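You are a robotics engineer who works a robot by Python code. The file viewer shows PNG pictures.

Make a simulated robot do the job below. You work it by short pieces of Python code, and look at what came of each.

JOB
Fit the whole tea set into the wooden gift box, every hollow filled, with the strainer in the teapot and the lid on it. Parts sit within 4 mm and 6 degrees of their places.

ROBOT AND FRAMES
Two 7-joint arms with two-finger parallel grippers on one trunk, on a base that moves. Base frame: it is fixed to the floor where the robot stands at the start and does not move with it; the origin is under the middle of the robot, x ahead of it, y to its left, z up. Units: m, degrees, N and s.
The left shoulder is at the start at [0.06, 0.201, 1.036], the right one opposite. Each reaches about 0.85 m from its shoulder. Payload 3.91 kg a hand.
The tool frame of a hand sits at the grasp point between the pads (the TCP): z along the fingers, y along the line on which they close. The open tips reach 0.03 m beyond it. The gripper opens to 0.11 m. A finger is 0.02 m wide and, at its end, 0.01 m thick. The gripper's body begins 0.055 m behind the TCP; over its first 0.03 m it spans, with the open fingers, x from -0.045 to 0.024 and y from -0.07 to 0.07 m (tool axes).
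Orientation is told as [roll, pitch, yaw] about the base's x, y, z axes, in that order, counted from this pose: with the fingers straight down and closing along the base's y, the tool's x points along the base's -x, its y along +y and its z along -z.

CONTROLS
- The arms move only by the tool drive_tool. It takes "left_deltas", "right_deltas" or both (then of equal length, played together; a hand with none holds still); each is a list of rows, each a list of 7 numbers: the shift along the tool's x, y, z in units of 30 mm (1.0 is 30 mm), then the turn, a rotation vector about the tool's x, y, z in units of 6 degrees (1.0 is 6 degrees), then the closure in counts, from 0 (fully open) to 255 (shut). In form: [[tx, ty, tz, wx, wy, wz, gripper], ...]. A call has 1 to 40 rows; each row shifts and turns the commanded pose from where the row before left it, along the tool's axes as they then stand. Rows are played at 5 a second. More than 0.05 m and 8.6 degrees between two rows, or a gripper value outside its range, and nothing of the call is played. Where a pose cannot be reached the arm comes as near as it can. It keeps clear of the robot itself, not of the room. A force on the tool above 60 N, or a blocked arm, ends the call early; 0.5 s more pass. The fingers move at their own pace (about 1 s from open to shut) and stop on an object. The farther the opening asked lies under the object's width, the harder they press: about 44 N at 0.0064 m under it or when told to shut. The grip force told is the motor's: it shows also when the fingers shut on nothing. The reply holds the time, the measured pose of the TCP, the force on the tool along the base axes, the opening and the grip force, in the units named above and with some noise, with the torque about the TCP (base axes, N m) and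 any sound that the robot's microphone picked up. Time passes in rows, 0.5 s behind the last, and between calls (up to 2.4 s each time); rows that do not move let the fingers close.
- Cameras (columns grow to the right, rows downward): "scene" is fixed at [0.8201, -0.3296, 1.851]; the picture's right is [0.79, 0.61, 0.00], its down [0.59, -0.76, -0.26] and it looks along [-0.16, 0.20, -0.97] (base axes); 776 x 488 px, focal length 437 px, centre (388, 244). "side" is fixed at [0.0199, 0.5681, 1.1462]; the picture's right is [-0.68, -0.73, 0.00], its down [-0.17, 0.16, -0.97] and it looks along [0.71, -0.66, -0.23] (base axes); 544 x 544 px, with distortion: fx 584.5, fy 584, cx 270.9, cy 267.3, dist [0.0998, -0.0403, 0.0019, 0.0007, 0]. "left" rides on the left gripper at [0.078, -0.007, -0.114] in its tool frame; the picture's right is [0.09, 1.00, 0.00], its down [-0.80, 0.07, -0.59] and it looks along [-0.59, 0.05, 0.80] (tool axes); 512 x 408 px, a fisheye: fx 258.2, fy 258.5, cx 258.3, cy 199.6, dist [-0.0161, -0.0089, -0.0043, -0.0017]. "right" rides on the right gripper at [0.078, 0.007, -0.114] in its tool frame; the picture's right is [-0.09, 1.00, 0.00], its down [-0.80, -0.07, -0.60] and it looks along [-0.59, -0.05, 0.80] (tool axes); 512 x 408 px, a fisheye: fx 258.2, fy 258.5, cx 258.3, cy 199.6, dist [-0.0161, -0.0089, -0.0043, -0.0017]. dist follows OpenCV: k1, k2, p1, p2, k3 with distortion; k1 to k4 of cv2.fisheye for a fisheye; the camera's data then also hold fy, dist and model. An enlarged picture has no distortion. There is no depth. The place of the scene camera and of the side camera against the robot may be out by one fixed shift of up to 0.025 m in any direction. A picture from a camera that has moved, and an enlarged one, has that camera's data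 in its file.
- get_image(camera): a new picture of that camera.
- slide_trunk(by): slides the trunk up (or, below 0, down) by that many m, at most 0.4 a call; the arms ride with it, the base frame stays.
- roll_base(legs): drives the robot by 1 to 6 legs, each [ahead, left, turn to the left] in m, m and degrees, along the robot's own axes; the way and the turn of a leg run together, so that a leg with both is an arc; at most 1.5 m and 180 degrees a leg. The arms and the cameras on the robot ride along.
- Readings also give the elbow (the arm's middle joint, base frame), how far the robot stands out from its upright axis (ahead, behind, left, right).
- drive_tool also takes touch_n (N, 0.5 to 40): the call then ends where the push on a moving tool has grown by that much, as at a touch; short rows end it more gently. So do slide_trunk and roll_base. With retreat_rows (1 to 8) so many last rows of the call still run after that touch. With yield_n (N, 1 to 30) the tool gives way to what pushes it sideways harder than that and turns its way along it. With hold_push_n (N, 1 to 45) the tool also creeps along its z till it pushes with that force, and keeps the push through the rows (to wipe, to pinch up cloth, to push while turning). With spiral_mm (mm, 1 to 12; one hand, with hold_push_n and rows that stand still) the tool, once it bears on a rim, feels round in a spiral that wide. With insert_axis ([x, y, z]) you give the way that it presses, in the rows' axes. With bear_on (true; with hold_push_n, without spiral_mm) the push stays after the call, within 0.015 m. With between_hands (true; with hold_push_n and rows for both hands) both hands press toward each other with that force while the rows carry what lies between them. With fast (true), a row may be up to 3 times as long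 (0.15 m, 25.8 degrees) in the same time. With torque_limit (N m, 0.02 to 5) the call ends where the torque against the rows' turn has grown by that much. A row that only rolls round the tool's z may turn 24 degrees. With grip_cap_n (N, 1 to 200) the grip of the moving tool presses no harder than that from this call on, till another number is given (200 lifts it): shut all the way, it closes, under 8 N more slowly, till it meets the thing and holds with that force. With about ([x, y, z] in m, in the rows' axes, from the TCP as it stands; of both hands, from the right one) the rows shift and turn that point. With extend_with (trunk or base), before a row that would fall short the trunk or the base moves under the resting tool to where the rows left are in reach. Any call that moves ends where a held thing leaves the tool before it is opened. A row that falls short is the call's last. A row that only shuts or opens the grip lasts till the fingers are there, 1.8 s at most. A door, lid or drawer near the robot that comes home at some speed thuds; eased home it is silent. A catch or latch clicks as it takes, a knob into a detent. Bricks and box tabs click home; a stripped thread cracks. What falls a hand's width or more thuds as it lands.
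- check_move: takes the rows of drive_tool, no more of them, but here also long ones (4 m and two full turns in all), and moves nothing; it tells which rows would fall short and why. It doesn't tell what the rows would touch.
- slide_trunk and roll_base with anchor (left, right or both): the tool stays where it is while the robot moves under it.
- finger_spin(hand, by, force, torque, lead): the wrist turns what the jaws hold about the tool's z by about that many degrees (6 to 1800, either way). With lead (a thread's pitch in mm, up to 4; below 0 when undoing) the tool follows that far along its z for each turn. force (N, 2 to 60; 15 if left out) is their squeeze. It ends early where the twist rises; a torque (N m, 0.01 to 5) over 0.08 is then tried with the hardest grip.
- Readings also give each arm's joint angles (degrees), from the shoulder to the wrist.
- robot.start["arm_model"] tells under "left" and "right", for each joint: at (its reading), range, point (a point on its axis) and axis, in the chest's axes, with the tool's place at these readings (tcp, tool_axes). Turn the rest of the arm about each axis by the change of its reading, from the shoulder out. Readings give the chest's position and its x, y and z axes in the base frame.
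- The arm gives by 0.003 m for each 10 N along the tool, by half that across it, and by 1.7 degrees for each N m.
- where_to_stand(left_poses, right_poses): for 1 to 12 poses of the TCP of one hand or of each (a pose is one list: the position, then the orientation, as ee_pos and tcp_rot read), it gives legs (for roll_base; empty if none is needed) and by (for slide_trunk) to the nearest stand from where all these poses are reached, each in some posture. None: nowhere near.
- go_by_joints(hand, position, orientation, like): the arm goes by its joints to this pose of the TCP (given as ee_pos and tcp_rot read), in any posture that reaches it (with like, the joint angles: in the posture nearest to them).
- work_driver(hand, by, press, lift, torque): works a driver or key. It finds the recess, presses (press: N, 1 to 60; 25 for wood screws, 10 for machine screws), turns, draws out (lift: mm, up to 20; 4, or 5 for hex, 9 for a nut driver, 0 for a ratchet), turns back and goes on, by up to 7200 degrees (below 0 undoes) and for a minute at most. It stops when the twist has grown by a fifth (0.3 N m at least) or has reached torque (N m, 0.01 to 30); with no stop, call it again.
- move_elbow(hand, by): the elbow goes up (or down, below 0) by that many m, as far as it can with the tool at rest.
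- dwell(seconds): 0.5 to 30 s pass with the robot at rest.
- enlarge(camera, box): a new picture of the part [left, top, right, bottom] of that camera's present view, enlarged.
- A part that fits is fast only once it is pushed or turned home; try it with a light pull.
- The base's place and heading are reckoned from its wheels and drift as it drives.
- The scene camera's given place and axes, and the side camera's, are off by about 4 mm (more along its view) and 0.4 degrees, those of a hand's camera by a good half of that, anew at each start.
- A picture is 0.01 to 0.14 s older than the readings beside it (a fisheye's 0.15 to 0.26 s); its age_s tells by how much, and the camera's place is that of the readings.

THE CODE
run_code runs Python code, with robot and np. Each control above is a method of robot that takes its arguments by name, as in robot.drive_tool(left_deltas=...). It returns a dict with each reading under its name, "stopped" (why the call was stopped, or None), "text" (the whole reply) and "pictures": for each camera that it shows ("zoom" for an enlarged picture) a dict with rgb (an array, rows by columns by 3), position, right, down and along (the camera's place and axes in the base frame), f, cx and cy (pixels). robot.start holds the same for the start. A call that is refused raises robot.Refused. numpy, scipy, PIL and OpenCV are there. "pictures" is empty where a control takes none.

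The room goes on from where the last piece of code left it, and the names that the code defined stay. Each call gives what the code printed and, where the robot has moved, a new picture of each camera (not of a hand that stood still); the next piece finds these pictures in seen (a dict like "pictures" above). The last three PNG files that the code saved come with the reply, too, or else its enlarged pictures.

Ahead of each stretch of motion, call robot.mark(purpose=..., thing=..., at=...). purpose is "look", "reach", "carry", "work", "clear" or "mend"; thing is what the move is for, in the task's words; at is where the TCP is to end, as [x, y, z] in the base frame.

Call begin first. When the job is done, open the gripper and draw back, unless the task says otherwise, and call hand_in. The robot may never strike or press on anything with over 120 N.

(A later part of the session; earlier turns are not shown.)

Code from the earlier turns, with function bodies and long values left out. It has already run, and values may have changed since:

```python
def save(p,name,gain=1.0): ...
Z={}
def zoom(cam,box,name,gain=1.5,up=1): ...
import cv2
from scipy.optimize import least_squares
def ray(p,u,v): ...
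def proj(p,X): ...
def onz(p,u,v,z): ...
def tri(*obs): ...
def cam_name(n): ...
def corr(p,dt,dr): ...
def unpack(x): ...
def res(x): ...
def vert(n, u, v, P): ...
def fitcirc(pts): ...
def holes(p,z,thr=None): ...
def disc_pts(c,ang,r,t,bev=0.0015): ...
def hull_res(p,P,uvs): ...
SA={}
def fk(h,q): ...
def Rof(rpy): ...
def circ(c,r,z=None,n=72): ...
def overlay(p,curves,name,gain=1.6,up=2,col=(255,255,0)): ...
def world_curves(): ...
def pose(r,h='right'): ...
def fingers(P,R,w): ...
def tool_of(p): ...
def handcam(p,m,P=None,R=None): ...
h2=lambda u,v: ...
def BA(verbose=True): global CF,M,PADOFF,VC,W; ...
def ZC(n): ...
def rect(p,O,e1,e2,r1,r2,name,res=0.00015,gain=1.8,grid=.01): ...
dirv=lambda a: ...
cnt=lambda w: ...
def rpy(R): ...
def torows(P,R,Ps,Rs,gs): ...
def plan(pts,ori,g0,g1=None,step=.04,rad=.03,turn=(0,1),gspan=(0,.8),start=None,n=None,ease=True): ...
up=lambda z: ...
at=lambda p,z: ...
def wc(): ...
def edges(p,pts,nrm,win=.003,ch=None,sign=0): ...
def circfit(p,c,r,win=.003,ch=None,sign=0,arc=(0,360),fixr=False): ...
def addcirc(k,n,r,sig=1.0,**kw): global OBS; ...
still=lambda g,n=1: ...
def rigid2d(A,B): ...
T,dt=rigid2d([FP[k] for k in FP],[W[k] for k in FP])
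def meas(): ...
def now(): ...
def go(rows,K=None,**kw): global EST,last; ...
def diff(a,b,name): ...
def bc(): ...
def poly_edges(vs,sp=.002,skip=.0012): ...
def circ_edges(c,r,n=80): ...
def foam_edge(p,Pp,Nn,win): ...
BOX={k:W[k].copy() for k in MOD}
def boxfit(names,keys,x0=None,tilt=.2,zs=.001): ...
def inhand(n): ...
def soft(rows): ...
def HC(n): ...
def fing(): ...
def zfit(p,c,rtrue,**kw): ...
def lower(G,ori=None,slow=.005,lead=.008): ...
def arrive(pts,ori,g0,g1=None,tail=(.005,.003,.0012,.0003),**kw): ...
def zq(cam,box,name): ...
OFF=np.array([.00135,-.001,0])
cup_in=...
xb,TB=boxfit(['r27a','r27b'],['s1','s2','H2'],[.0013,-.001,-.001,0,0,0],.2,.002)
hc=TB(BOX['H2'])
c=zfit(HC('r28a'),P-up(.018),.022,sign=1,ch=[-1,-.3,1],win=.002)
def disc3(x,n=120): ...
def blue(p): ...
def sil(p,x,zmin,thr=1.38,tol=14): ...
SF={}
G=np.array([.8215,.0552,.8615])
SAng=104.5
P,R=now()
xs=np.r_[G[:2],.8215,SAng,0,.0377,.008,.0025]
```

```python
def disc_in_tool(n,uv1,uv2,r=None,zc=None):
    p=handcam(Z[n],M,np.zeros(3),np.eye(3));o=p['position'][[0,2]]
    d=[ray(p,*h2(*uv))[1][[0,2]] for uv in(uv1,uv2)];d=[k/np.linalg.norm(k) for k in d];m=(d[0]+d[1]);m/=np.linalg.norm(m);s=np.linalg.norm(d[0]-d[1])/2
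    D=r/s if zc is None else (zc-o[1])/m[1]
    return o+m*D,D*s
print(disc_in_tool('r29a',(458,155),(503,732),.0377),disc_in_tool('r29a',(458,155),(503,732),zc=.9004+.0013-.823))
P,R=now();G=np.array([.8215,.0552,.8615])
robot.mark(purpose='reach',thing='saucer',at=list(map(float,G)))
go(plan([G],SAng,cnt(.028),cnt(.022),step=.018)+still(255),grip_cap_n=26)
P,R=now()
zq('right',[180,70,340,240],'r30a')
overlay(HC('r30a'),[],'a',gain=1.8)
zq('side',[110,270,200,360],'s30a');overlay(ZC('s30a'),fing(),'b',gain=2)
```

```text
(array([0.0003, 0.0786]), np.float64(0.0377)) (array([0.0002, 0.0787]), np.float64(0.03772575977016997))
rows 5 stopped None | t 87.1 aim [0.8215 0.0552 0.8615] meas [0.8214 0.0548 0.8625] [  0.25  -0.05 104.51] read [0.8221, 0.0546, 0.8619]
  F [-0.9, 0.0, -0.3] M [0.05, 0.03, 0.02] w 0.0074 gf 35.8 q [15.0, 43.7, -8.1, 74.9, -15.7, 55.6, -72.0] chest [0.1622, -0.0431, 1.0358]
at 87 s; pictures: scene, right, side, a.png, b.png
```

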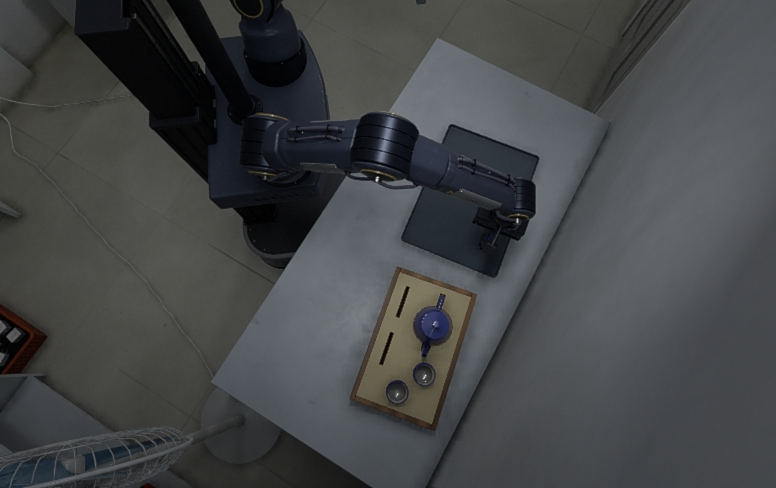

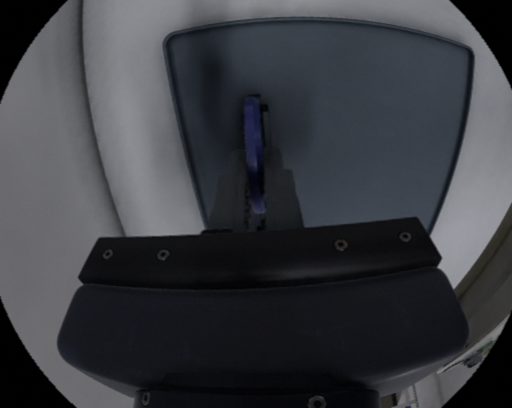

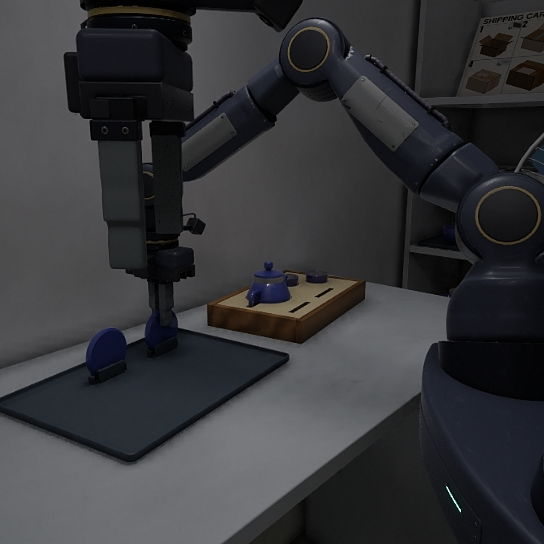

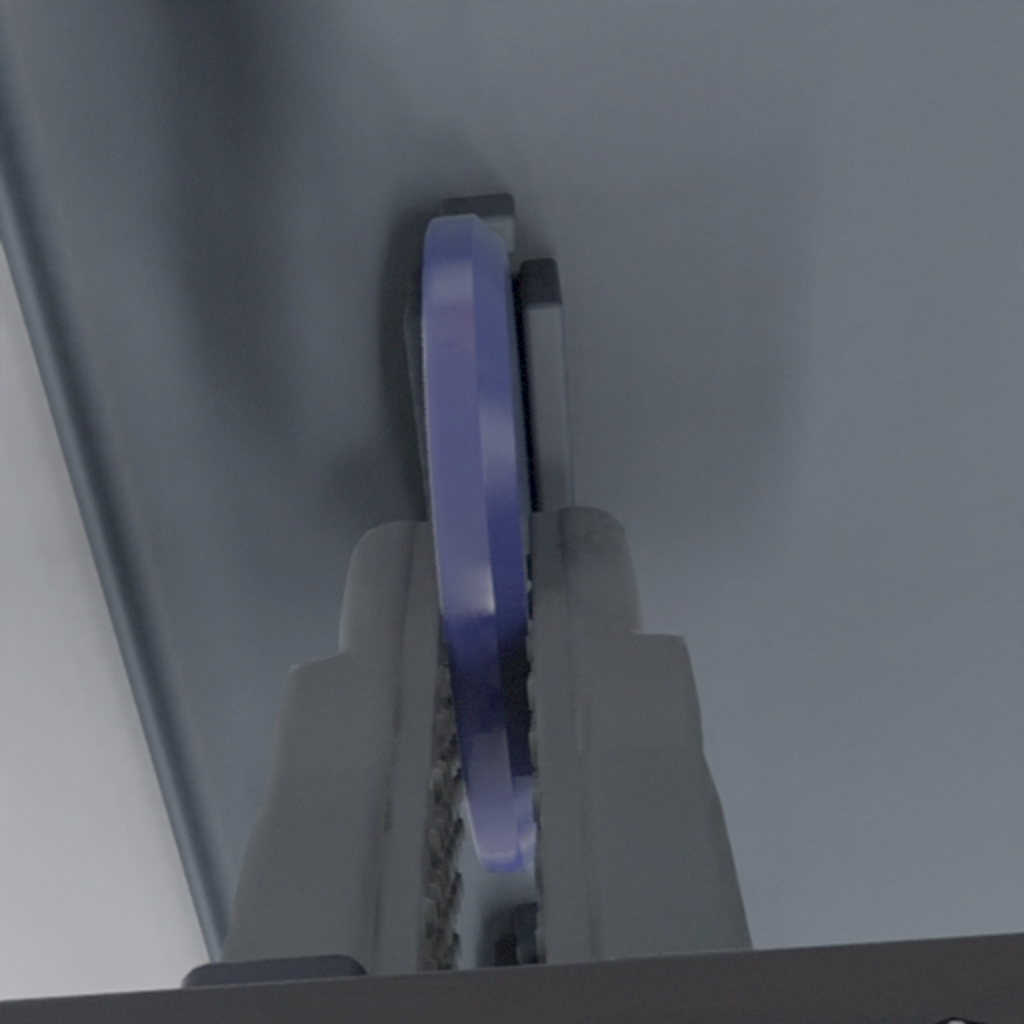

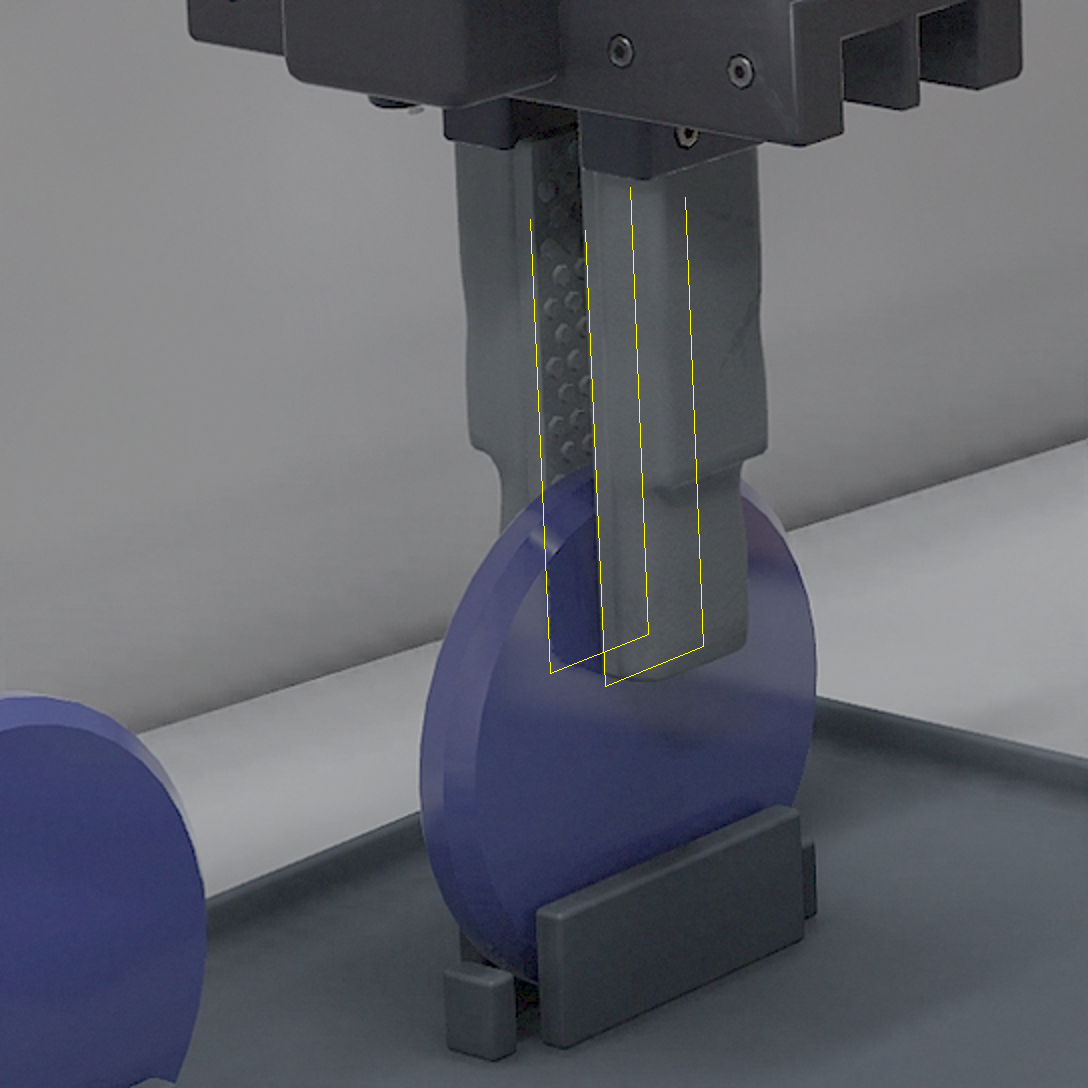

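```python
sin_,_=disc_in_tool('r30a',(452,215),(505,872),.0377);print(sin_)
P,R=now();R1=Rof([0,0,107.5]);G=at(BOX['s2']+OFF-R1@[sin_[0],0,0],.870)
robot.mark(purpose='carry',thing='saucer',at=list(map(float,G)))
lift=torows(P,R,[P+up(.004),P+up(.012)],[R,R],[255,255])
go(lift+arrive([at(P,.985),at(G,.985),at(G,.906)],107.5,255,rad=[.07,.04],turn=(.25,.8),start=(P+up(.012),R),tail=(.008,.005,.003,.001,.0003)),K=.35)
P,R=now()
zq('right',[180,70,340,240],'r31a');zq('right',[210,70,300,160],'r31b')
xb,TB=boxfit(['r31a','r31b'],['s1','s2'],[.0013,-.001,-.001,0,0,0],.15,.001);hc=TB(BOX['s2']);print('  slot in tool',R.T@(hc-P),rpy(R))
def slot(c,a=107.54): return np.array([c+dirv(a)*i*.0392+dirv(a+90)*j*.005 for i,j in((1,1),(1,-1),(-1,-1),(-1,1),(1,1))])
overlay(HC('r31a'),[TB(slot(BOX['s2'])),TB(slot(BOX['s1']))],'a',gain=1.8)
zq('side',[280,220,370,310],'s31a');xs=np.r_[BOX['s2'][:2],P[2]+.001-sin_[1],107.54,0,.0377,.008,.003]
overlay(ZC('s31a'),[slot(BOX['s2']),disc3(xs)[1]],'b',gain=2)
```

```text
[0.0009 0.0382]
rows 23 stopped None | t 91.8 aim [ 0.7868 -0.3156  0.906 ] meas [ 0.7865 -0.3166  0.9046] [ -0.03   0.06 107.3 ] read [0.7863, -0.3166, 0.9043]
  F [-0.1, 0.2, -0.1] M [0.01, 0.02, 0.0] w 0.0073 gf 36.0 q [52.3, 22.7, -15.2, 85.5, -3.0, 54.1, -126.5] chest [0.1613, -0.044, 1.0365]
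boxfit n 92 med 0.07 mm  shift [ 1.728  -2.1426  0.0889] rot [-0.0038  0.0017  0.0598]
  slot in tool [ 0.0018 -0.0003  0.0821] [ -0.0122   0.0199 107.4286]
at 92 s; pictures: scene, right, side, a.png, b.png
```

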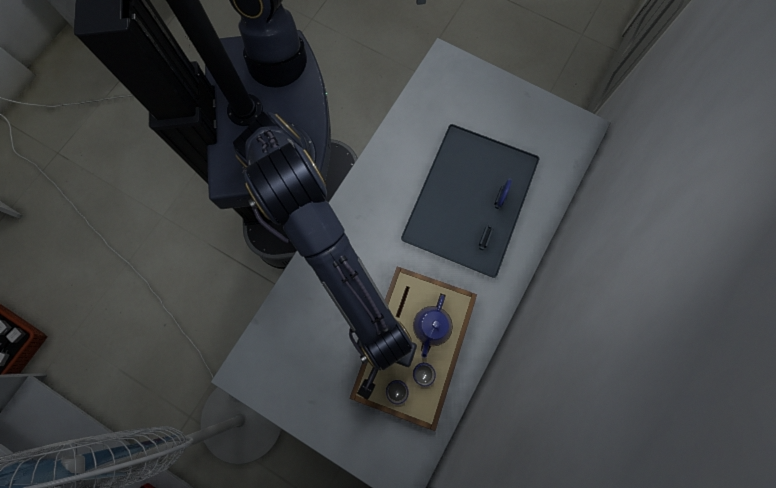

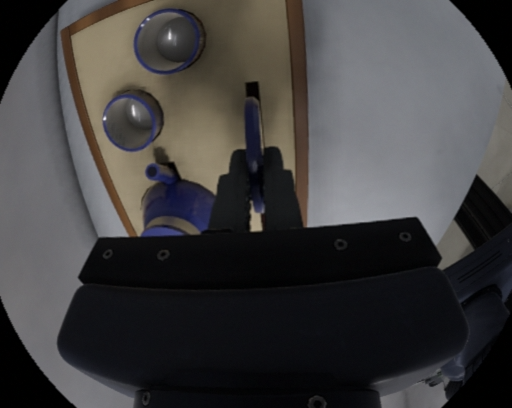

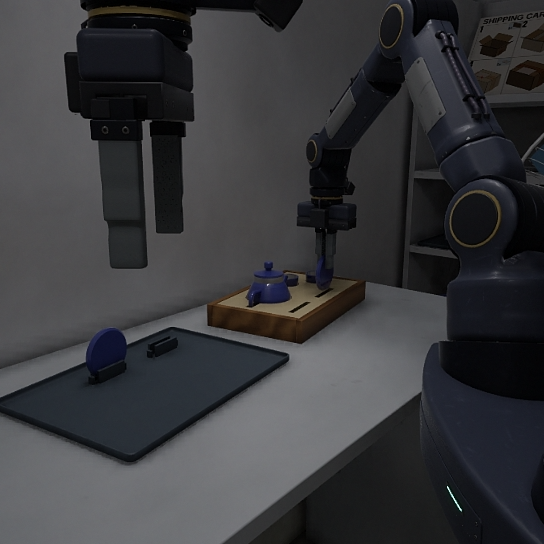

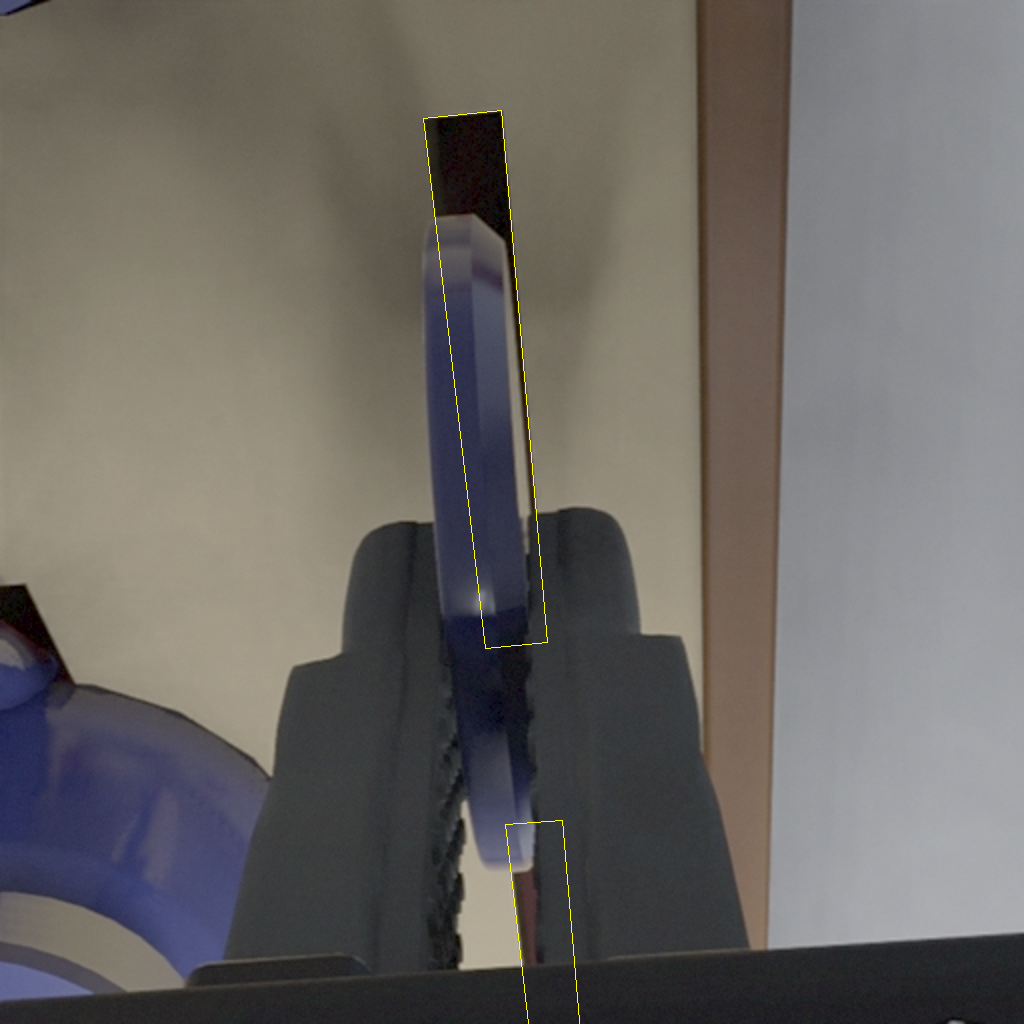

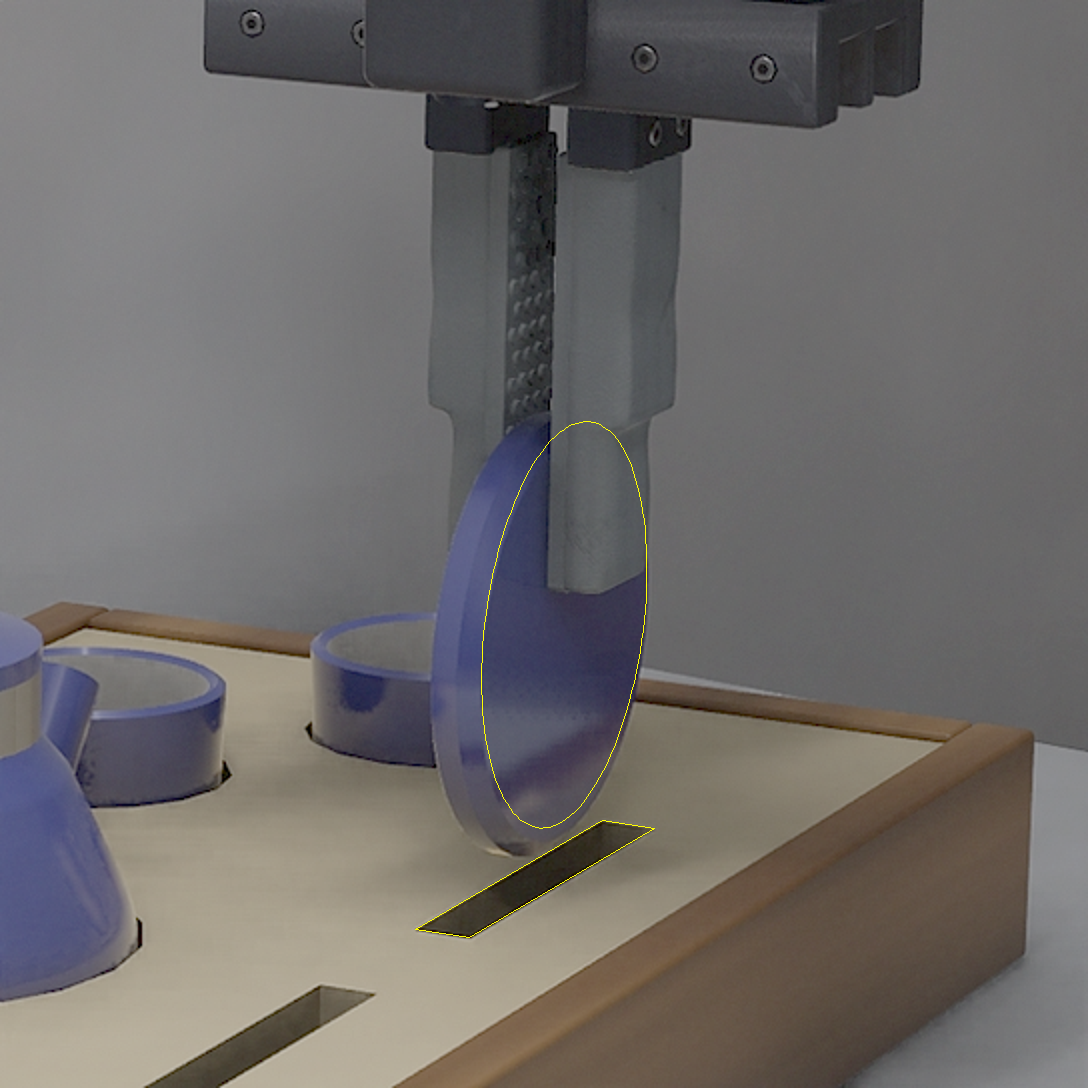

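```python
P,R=now();G=at(P+R@[.0007,-.0002,0],.8688)
robot.mark(purpose='carry',thing='saucer',at=list(map(float,G)))
go(lower(G,107.55,lead=.005),touch_n=4)
P,R=now()
zq('right',[180,70,340,240],'r32a');overlay(HC('r32a'),[],'a',gain=1.8,up=1)
zq('side',[280,220,370,310],'s32a');xs=np.r_[BOX['s2'][:2],.8315,107.54,0,.0377,.008,.003]
overlay(ZC('s32a'),[disc3(xs)[1]],'b',gain=2)
```

```text
rows 10 stopped None | t 94.0 aim [ 0.7871 -0.3165  0.8688] meas [ 0.7876 -0.3165  0.8701] [  0.01  -0.06 107.31] read [0.7883, -0.3168, 0.8692]
  F [0.3, 0.2, 3.6] M [0.05, 0.04, -0.02] w 0.0073 gf 36.2 q [53.7, 26.5, -14.6, 86.3, -2.1, 49.5, -127.2] chest [0.1611, -0.0439, 1.0365]
at 94 s; pictures: scene, right, side, a.png, b.png
```

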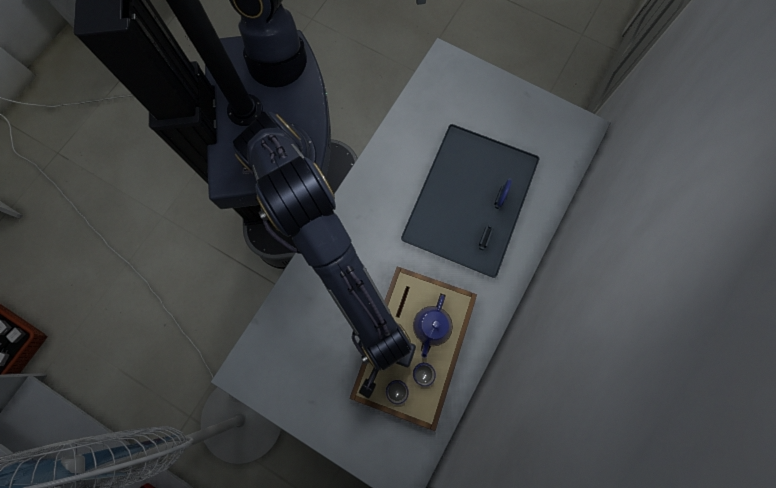

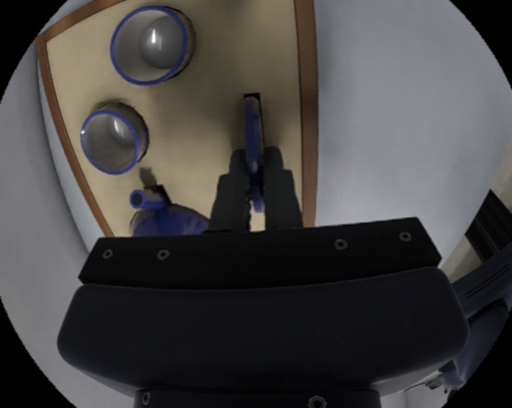

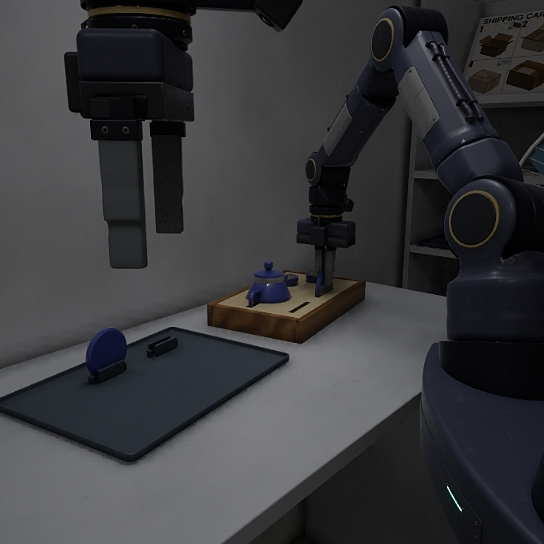

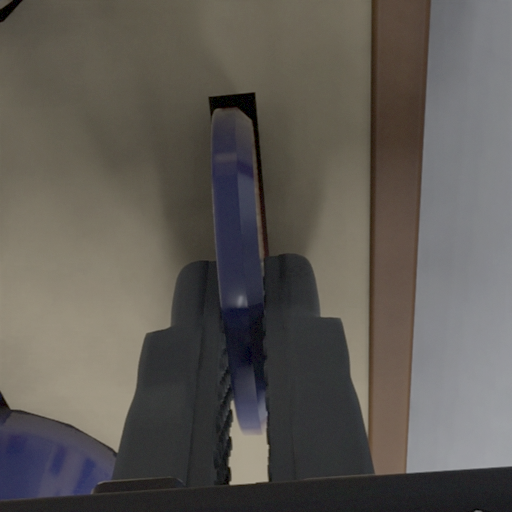

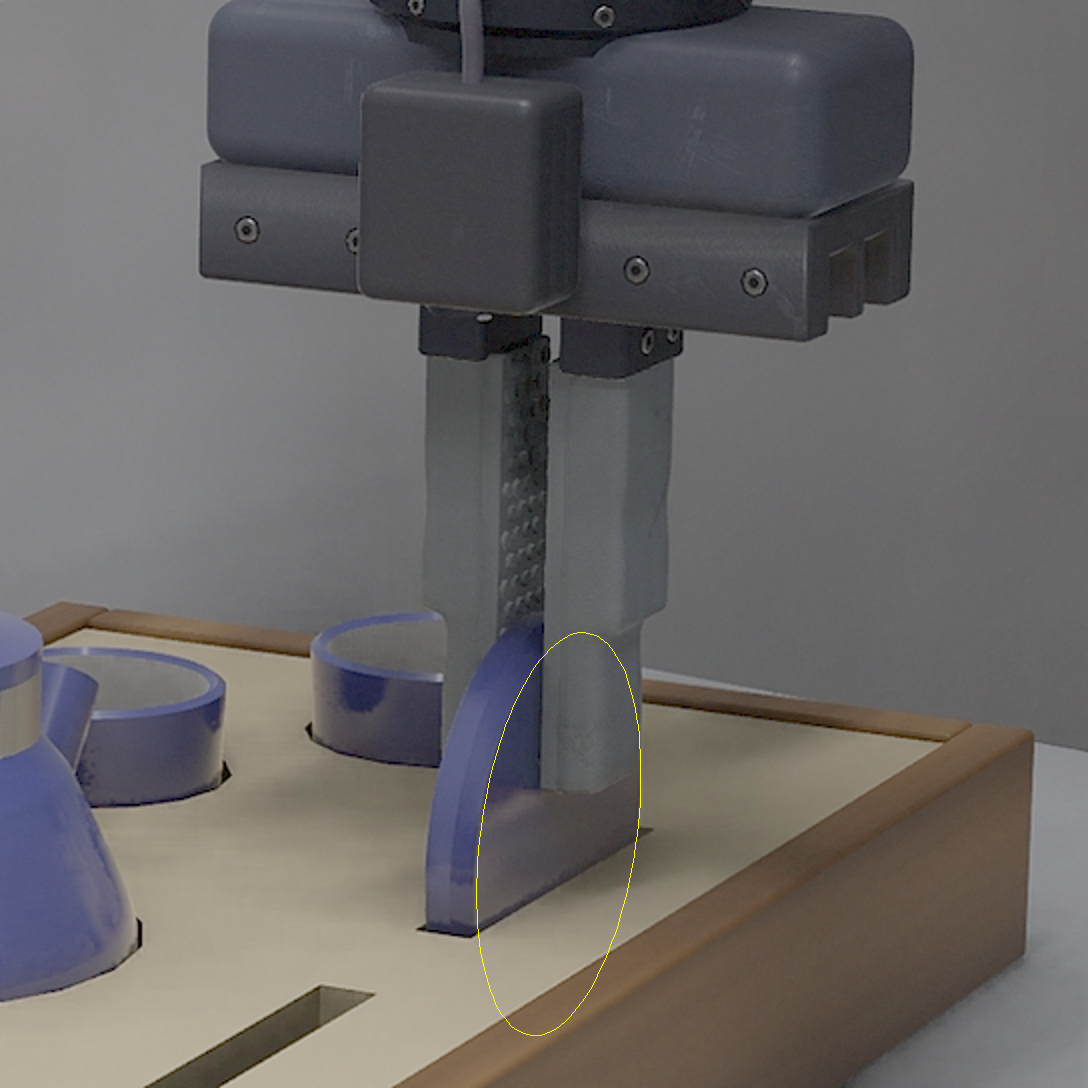

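```python
P,R=now()
robot.mark(purpose='clear',thing='saucer',at=list(map(float,P)))
go(still(cnt(.027)))
P,R=now()
G=np.array([.7916,.1708,.8615])
robot.mark(purpose='reach',thing='saucer',at=list(map(float,G)))
go(arrive([at(P,.955),at(G,.95),at(G,.902)],SAng,cnt(.027),rad=[.045,.04],turn=(.2,.8),tail=(.005,.002,.0005)),K=.4)
P,R=now()
zq('right',[180,70,340,230],'r33a')
xs=np.r_[G[:2],.8215,SAng,0,.0377,.008,.0025]
overlay(HC('r33a'),disc3(xs)[:2]+fing(),'a',gain=1.8)
zq('side',[225,235,355,335],'s33a');overlay(ZC('s33a'),[],'b',gain=2,up=1)
```

```text
rows 1 stopped None | t 95.2 aim [ 0.7873 -0.3165  0.8693] meas [ 0.7875 -0.3165  0.87  ] [  0.08   0.02 107.31] read [0.7883, -0.3168, 0.8691]
  F [0.4, -0.5, -0.4] M [0.01, 0.0, 0.01] w 0.0273 gf 0.1 q [53.7, 26.5, -14.7, 86.4, -2.1, 49.4, -127.1] chest [0.1612, -0.044, 1.0365]
   ['right_mean force: [0.18, 0.22, 0.08]']
rows 21 stopped None | t 99.7 aim [0.7916 0.1708 0.902 ] meas [0.7889 0.1707 0.9029] [ -0.26  -0.03 104.55] read [0.7894, 0.1708, 0.9029]
  F [0.0, -0.7, 0.0] M [0.0, 0.01, 0.01] w 0.0273 gf 0.1 q [3.3, 48.3, -5.6, 65.8, -17.6, 64.3, -59.2] chest [0.1631, -0.0428, 1.0359]
at 100 s; pictures: scene, right, side, a.png, b.png
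```

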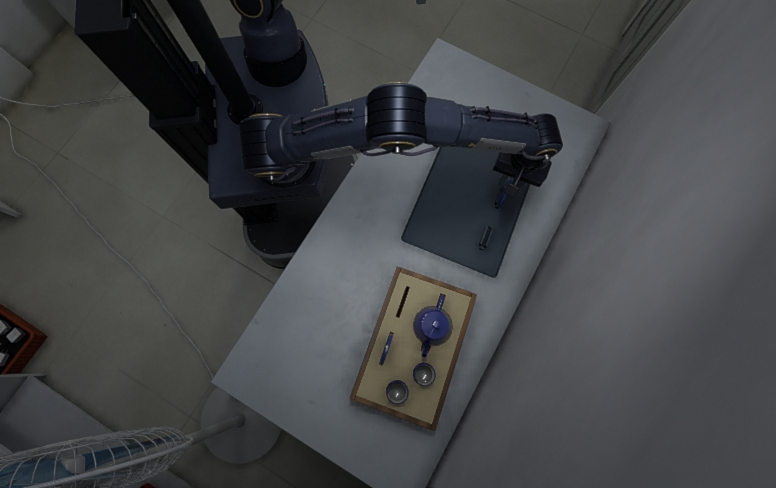

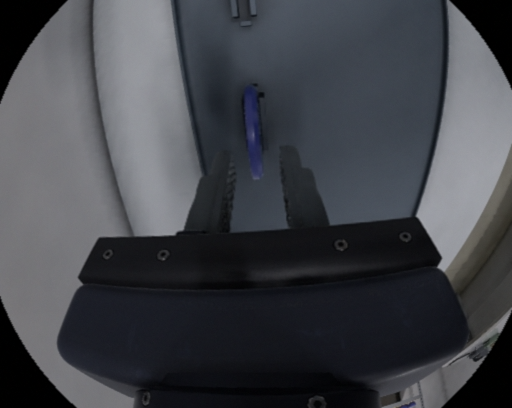

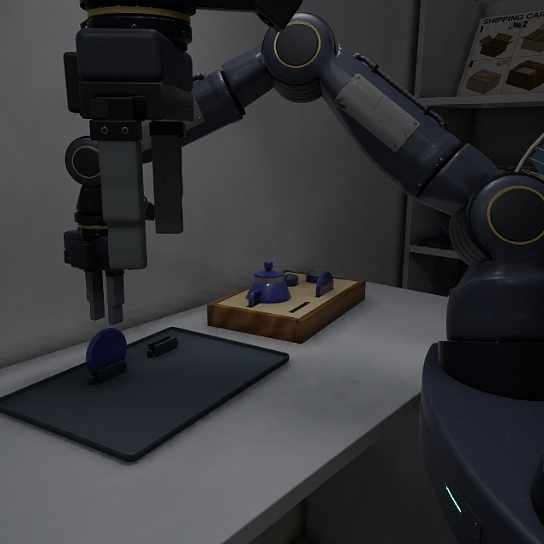

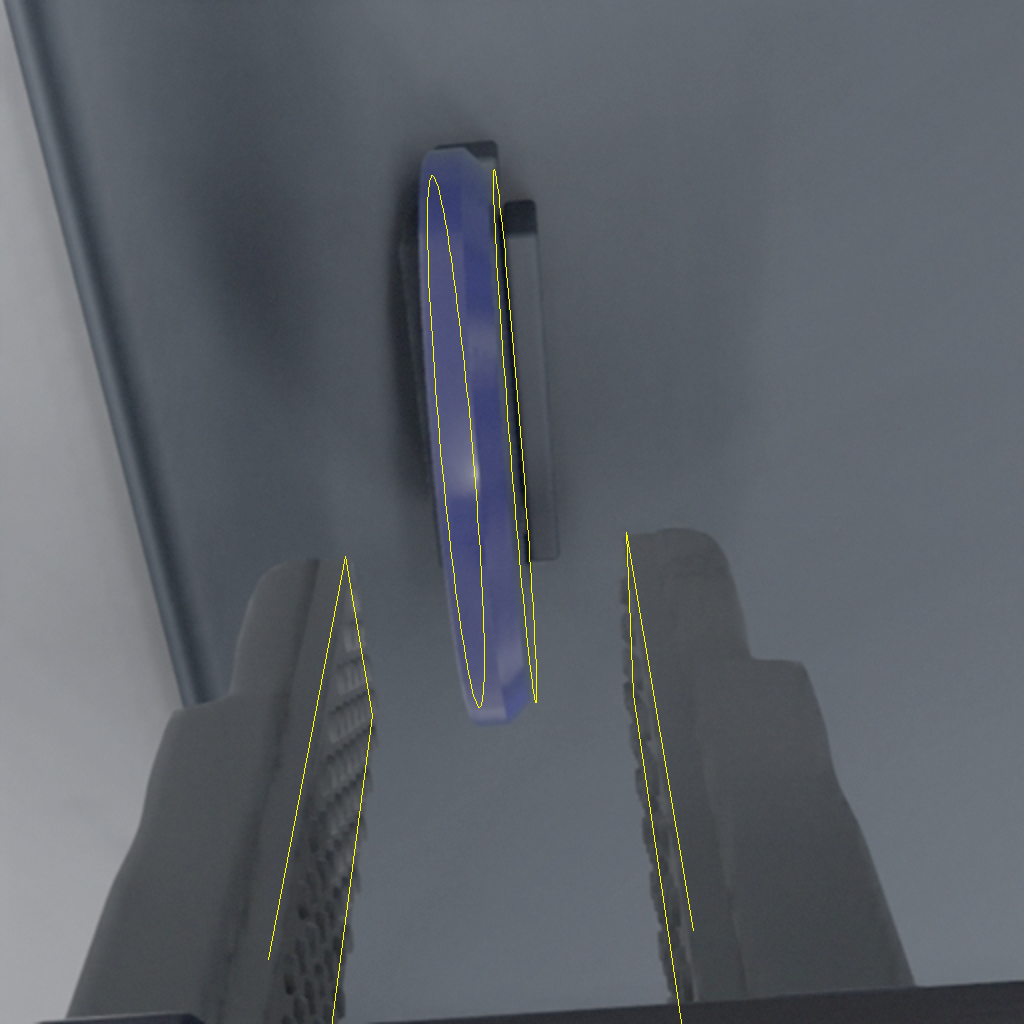

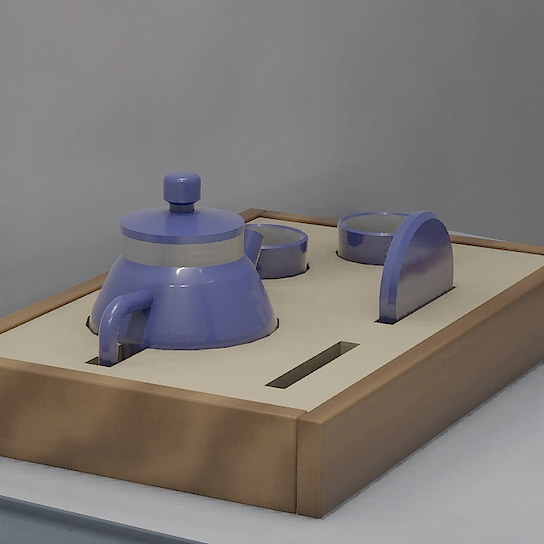

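```python
G=np.array([.7916,.1708,.8615])+.0008*dirv(14.5)
robot.mark(purpose='reach',thing='saucer',at=list(map(float,G)))
go(plan([G],SAng,cnt(.027),cnt(.022),step=.018)+still(255),grip_cap_n=26)
P,R=now()
zq('right',[180,70,340,240],'r34a')
overlay(HC('r34a'),[],'a',gain=1.8)
```

```text
rows 5 stopped None | t 102.0 aim [0.7924 0.171  0.8615] meas [0.791  0.171  0.8612] [  0.1    0.12 104.67] read [0.7913, 0.1704, 0.8615]
  F [0.0, 0.5, 0.0] M [0.03, 0.01, -0.03] w 0.007 gf 34.5 q [4.8, 52.3, -5.7, 65.8, -17.7, 60.3, -59.3] chest [0.1631, -0.0427, 1.0359]
at 102 s; pictures: scene, right, side, a.png
```

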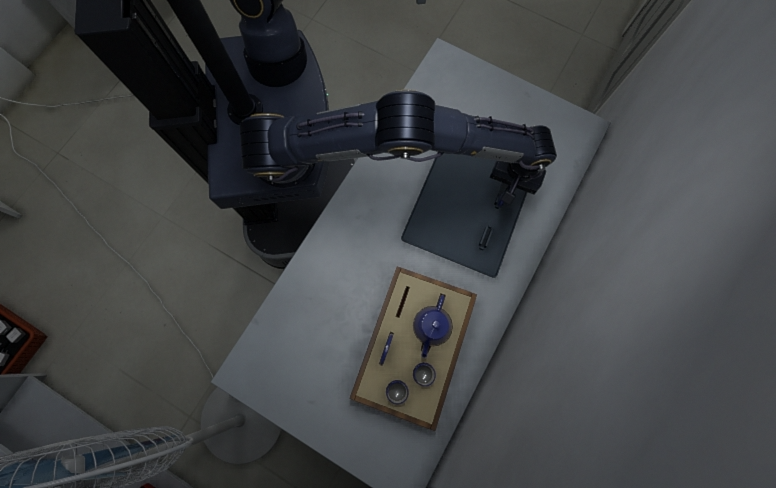

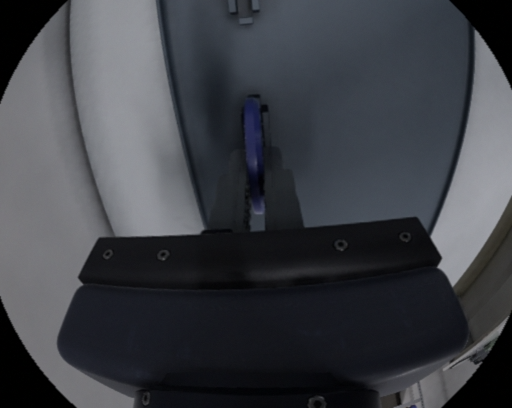

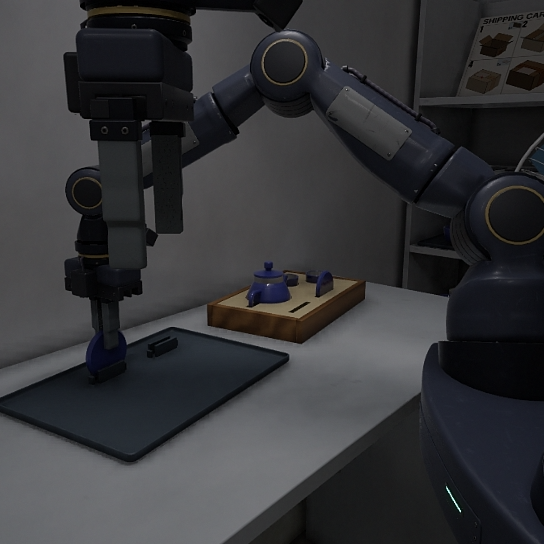

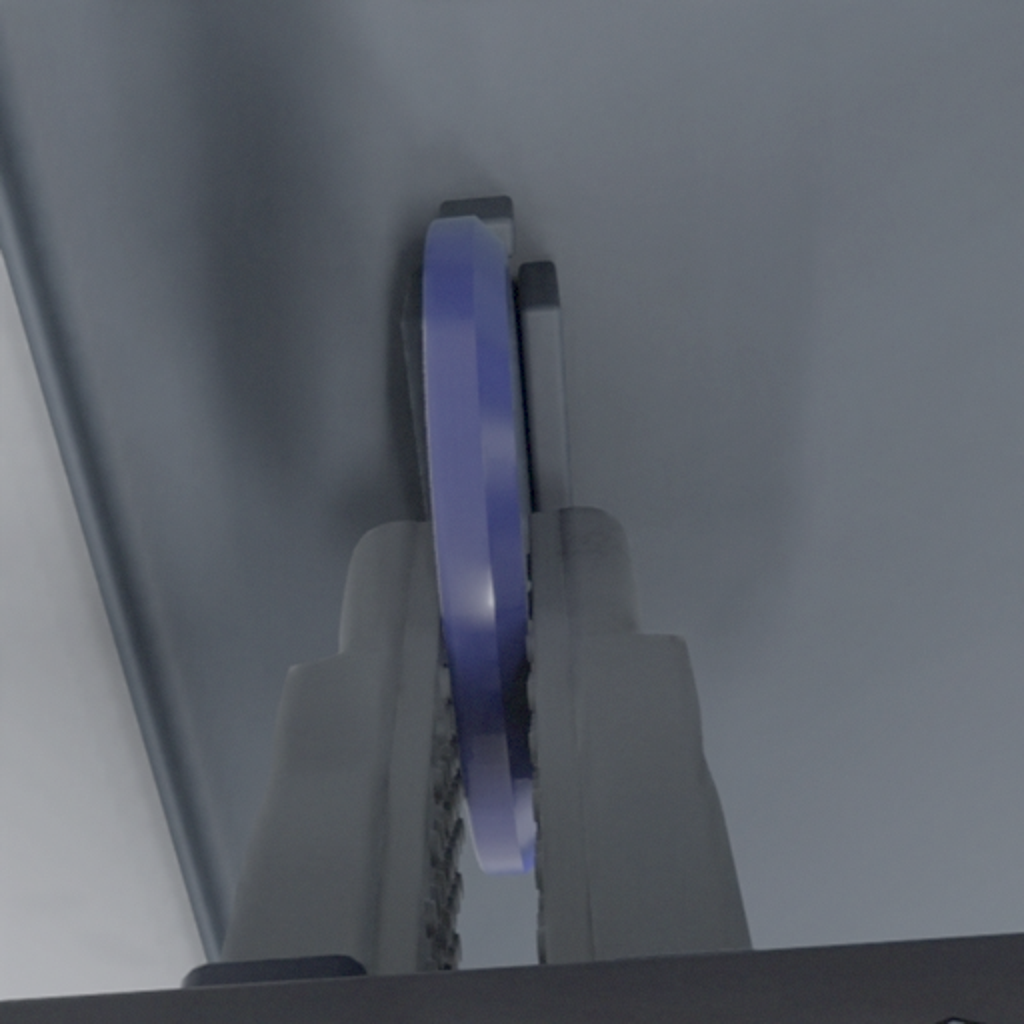

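```python
sin_,_=disc_in_tool('r34a',(454,217),(505,874),.0377);print(sin_)
P,R=now();R1=Rof([0,0,107.5]);G=at(BOX['s1']+[.0016,-.0015,0]-R1@[sin_[0],0,0],.869)
robot.mark(purpose='carry',thing='saucer',at=list(map(float,G)))
lift=torows(P,R,[P+up(.004),P+up(.012)],[R,R],[255,255])
go(lift+arrive([at(P,.95),at(G,.955),at(G,.906)],107.5,255,rad=[.05,.035],turn=(.25,.8),start=(P+up(.012),R),tail=(.008,.005,.003,.001,.0003)),K=.35)
P,R=now()
zq('right',[180,70,340,240],'r35a');zq('right',[210,70,300,160],'r35b')
xb,TB=boxfit(['r35a','r35b'],['s1'],[.0016,-.0015,-.0005,0,0,0],.15,.001);hc=TB(BOX['s1']);print('  slot in tool',R.T@(hc-P),rpy(R))
overlay(HC('r35a'),[TB(slot(BOX['s1']))],'a',gain=1.8)
zq('side',[255,235,345,325],'s35a');xs=np.r_[BOX['s1'][:2],P[2]+.001-sin_[1],107.54,0,.0377,.008,.003]
overlay(ZC('s35a'),[slot(BOX['s1']),disc3(xs)[1]],'b',gain=2)
```

```text
[0.0007 0.0381]
rows 22 stopped None | t 106.6 aim [ 0.7525 -0.207   0.906 ] meas [ 0.7522 -0.2075  0.9052] [  0.19  -0.26 107.45] read [0.7527, -0.2066, 0.9048]
  F [0.2, 0.5, -1.6] M [0.0, 0.02, 0.01] w 0.007 gf 34.4 q [38.8, 16.9, -13.2, 100.1, -11.4, 48.4, -107.0] chest [0.1626, -0.0439, 1.0362]
boxfit n 76 med 0.04 mm  shift [ 1.1696 -0.7573  0.0499] rot [-0.0005  0.0014  0.1848]
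  slot in tool [0.0001 0.     0.0824] [  0.0653  -0.0927 107.4824]
at 107 s; pictures: scene, right, side, a.png, b.png
```

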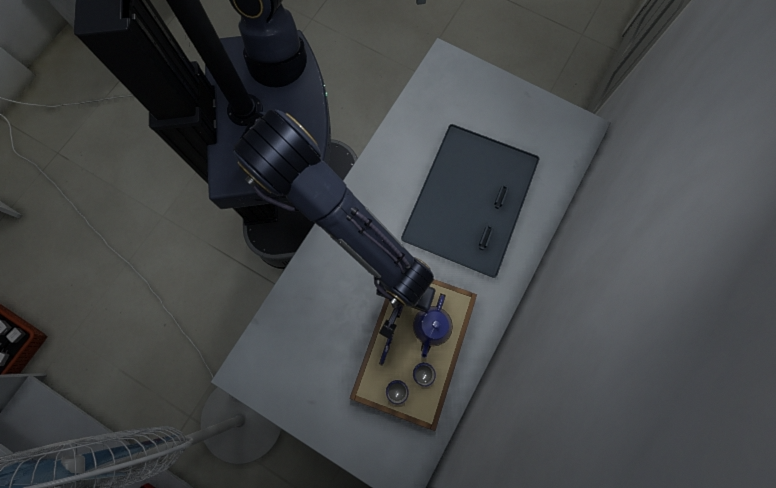

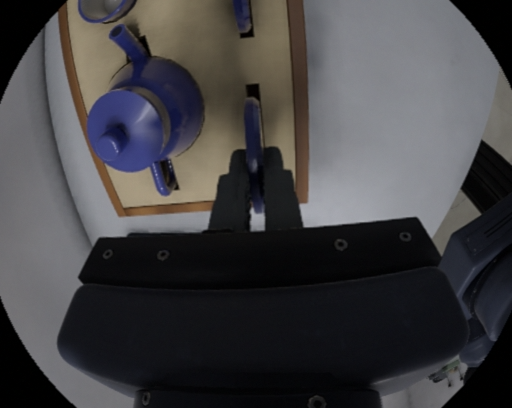

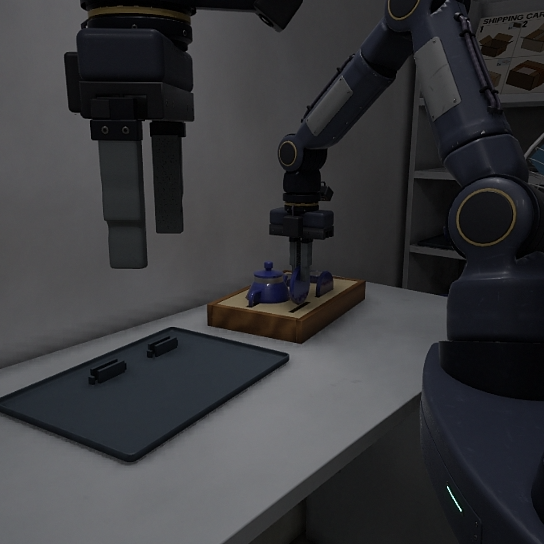

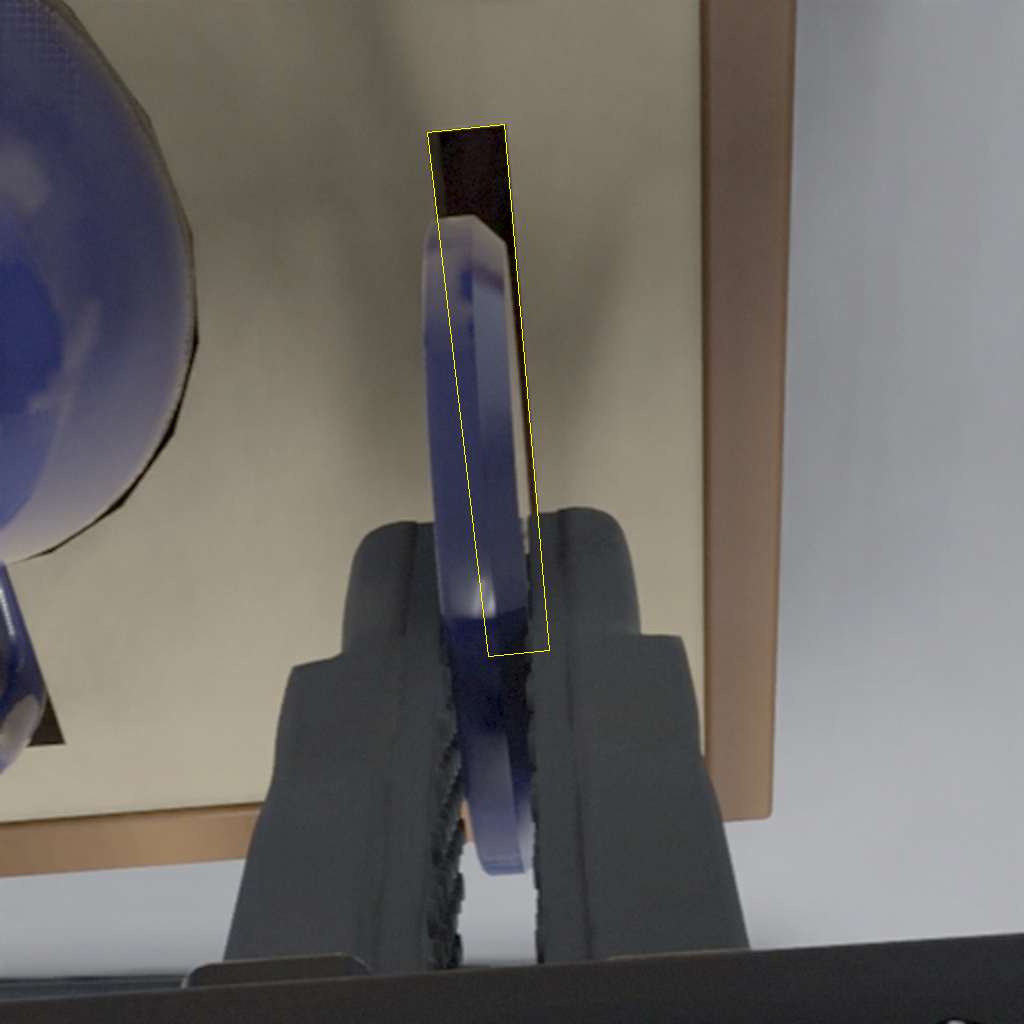

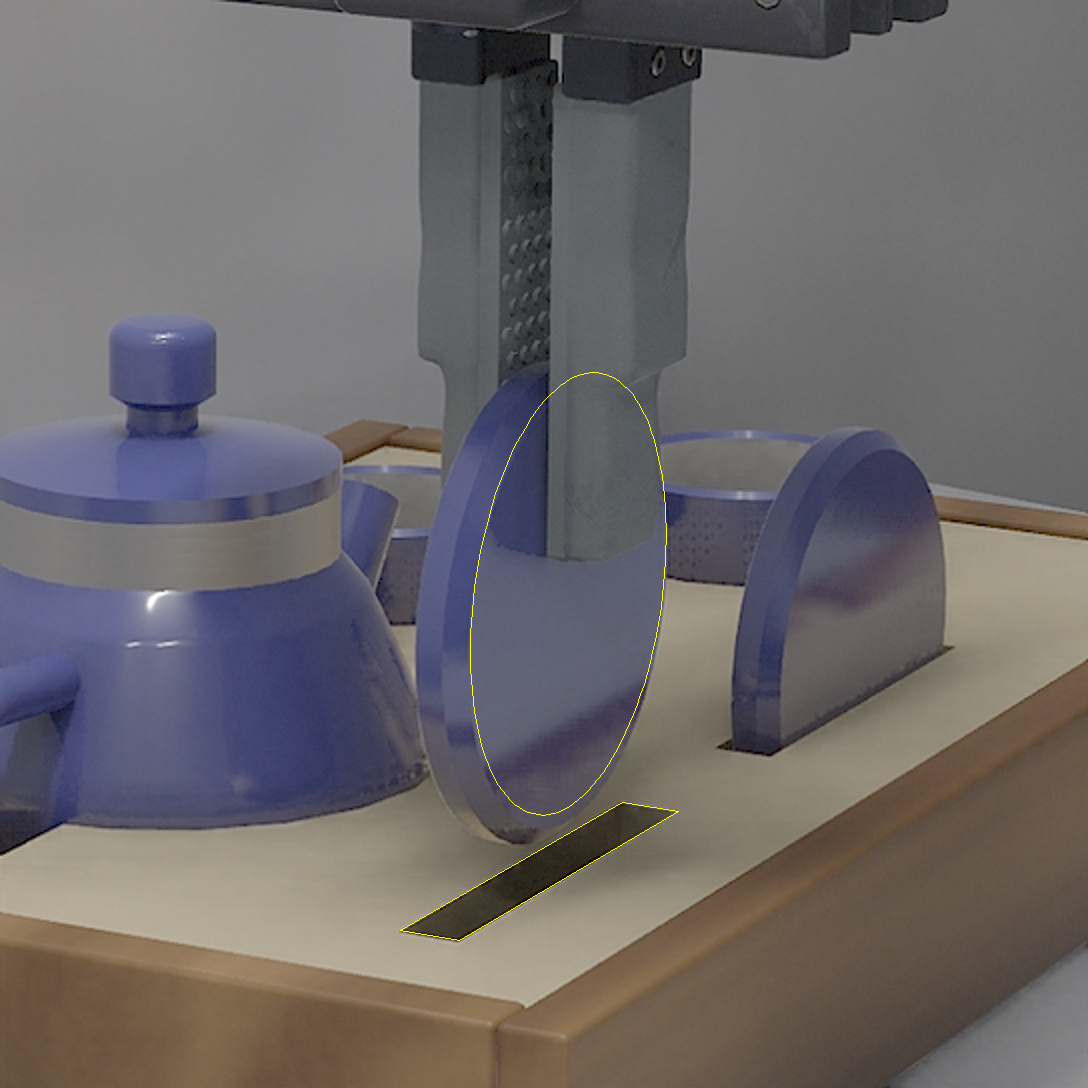

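```python
P,R=now();G=at(P+R@[-.0005,0,0],.8685)
robot.mark(purpose='carry',thing='saucer',at=list(map(float,G)))
go(lower(G,107.6,lead=.005),touch_n=4)
P,R=now()
zq('right',[180,70,340,240],'r36a');overlay(HC('r36a'),[],'a',gain=1.8,up=1)
zq('side',[255,235,345,325],'s36a');xs=np.r_[BOX['s1'][:2],.8315,107.54,0,.0377,.008,.003]
overlay(ZC('s36a'),[disc3(xs)[1]],'b',gain=2)
```

```text
rows 10 stopped None | t 108.8 aim [ 0.7523 -0.2067  0.8685] meas [ 0.752  -0.2071  0.8695] [ -0.05  -0.11 107.76] read [0.7514, -0.2071, 0.8688]
  F [0.3, -0.9, 2.6] M [0.0, -0.02, 0.02] w 0.007 gf 34.6 q [40.3, 21.1, -13.1, 101.5, -11.0, 42.4, -107.6] chest [0.1625, -0.0439, 1.0362]
at 109 s; pictures: scene, right, side, a.png, b.png
```

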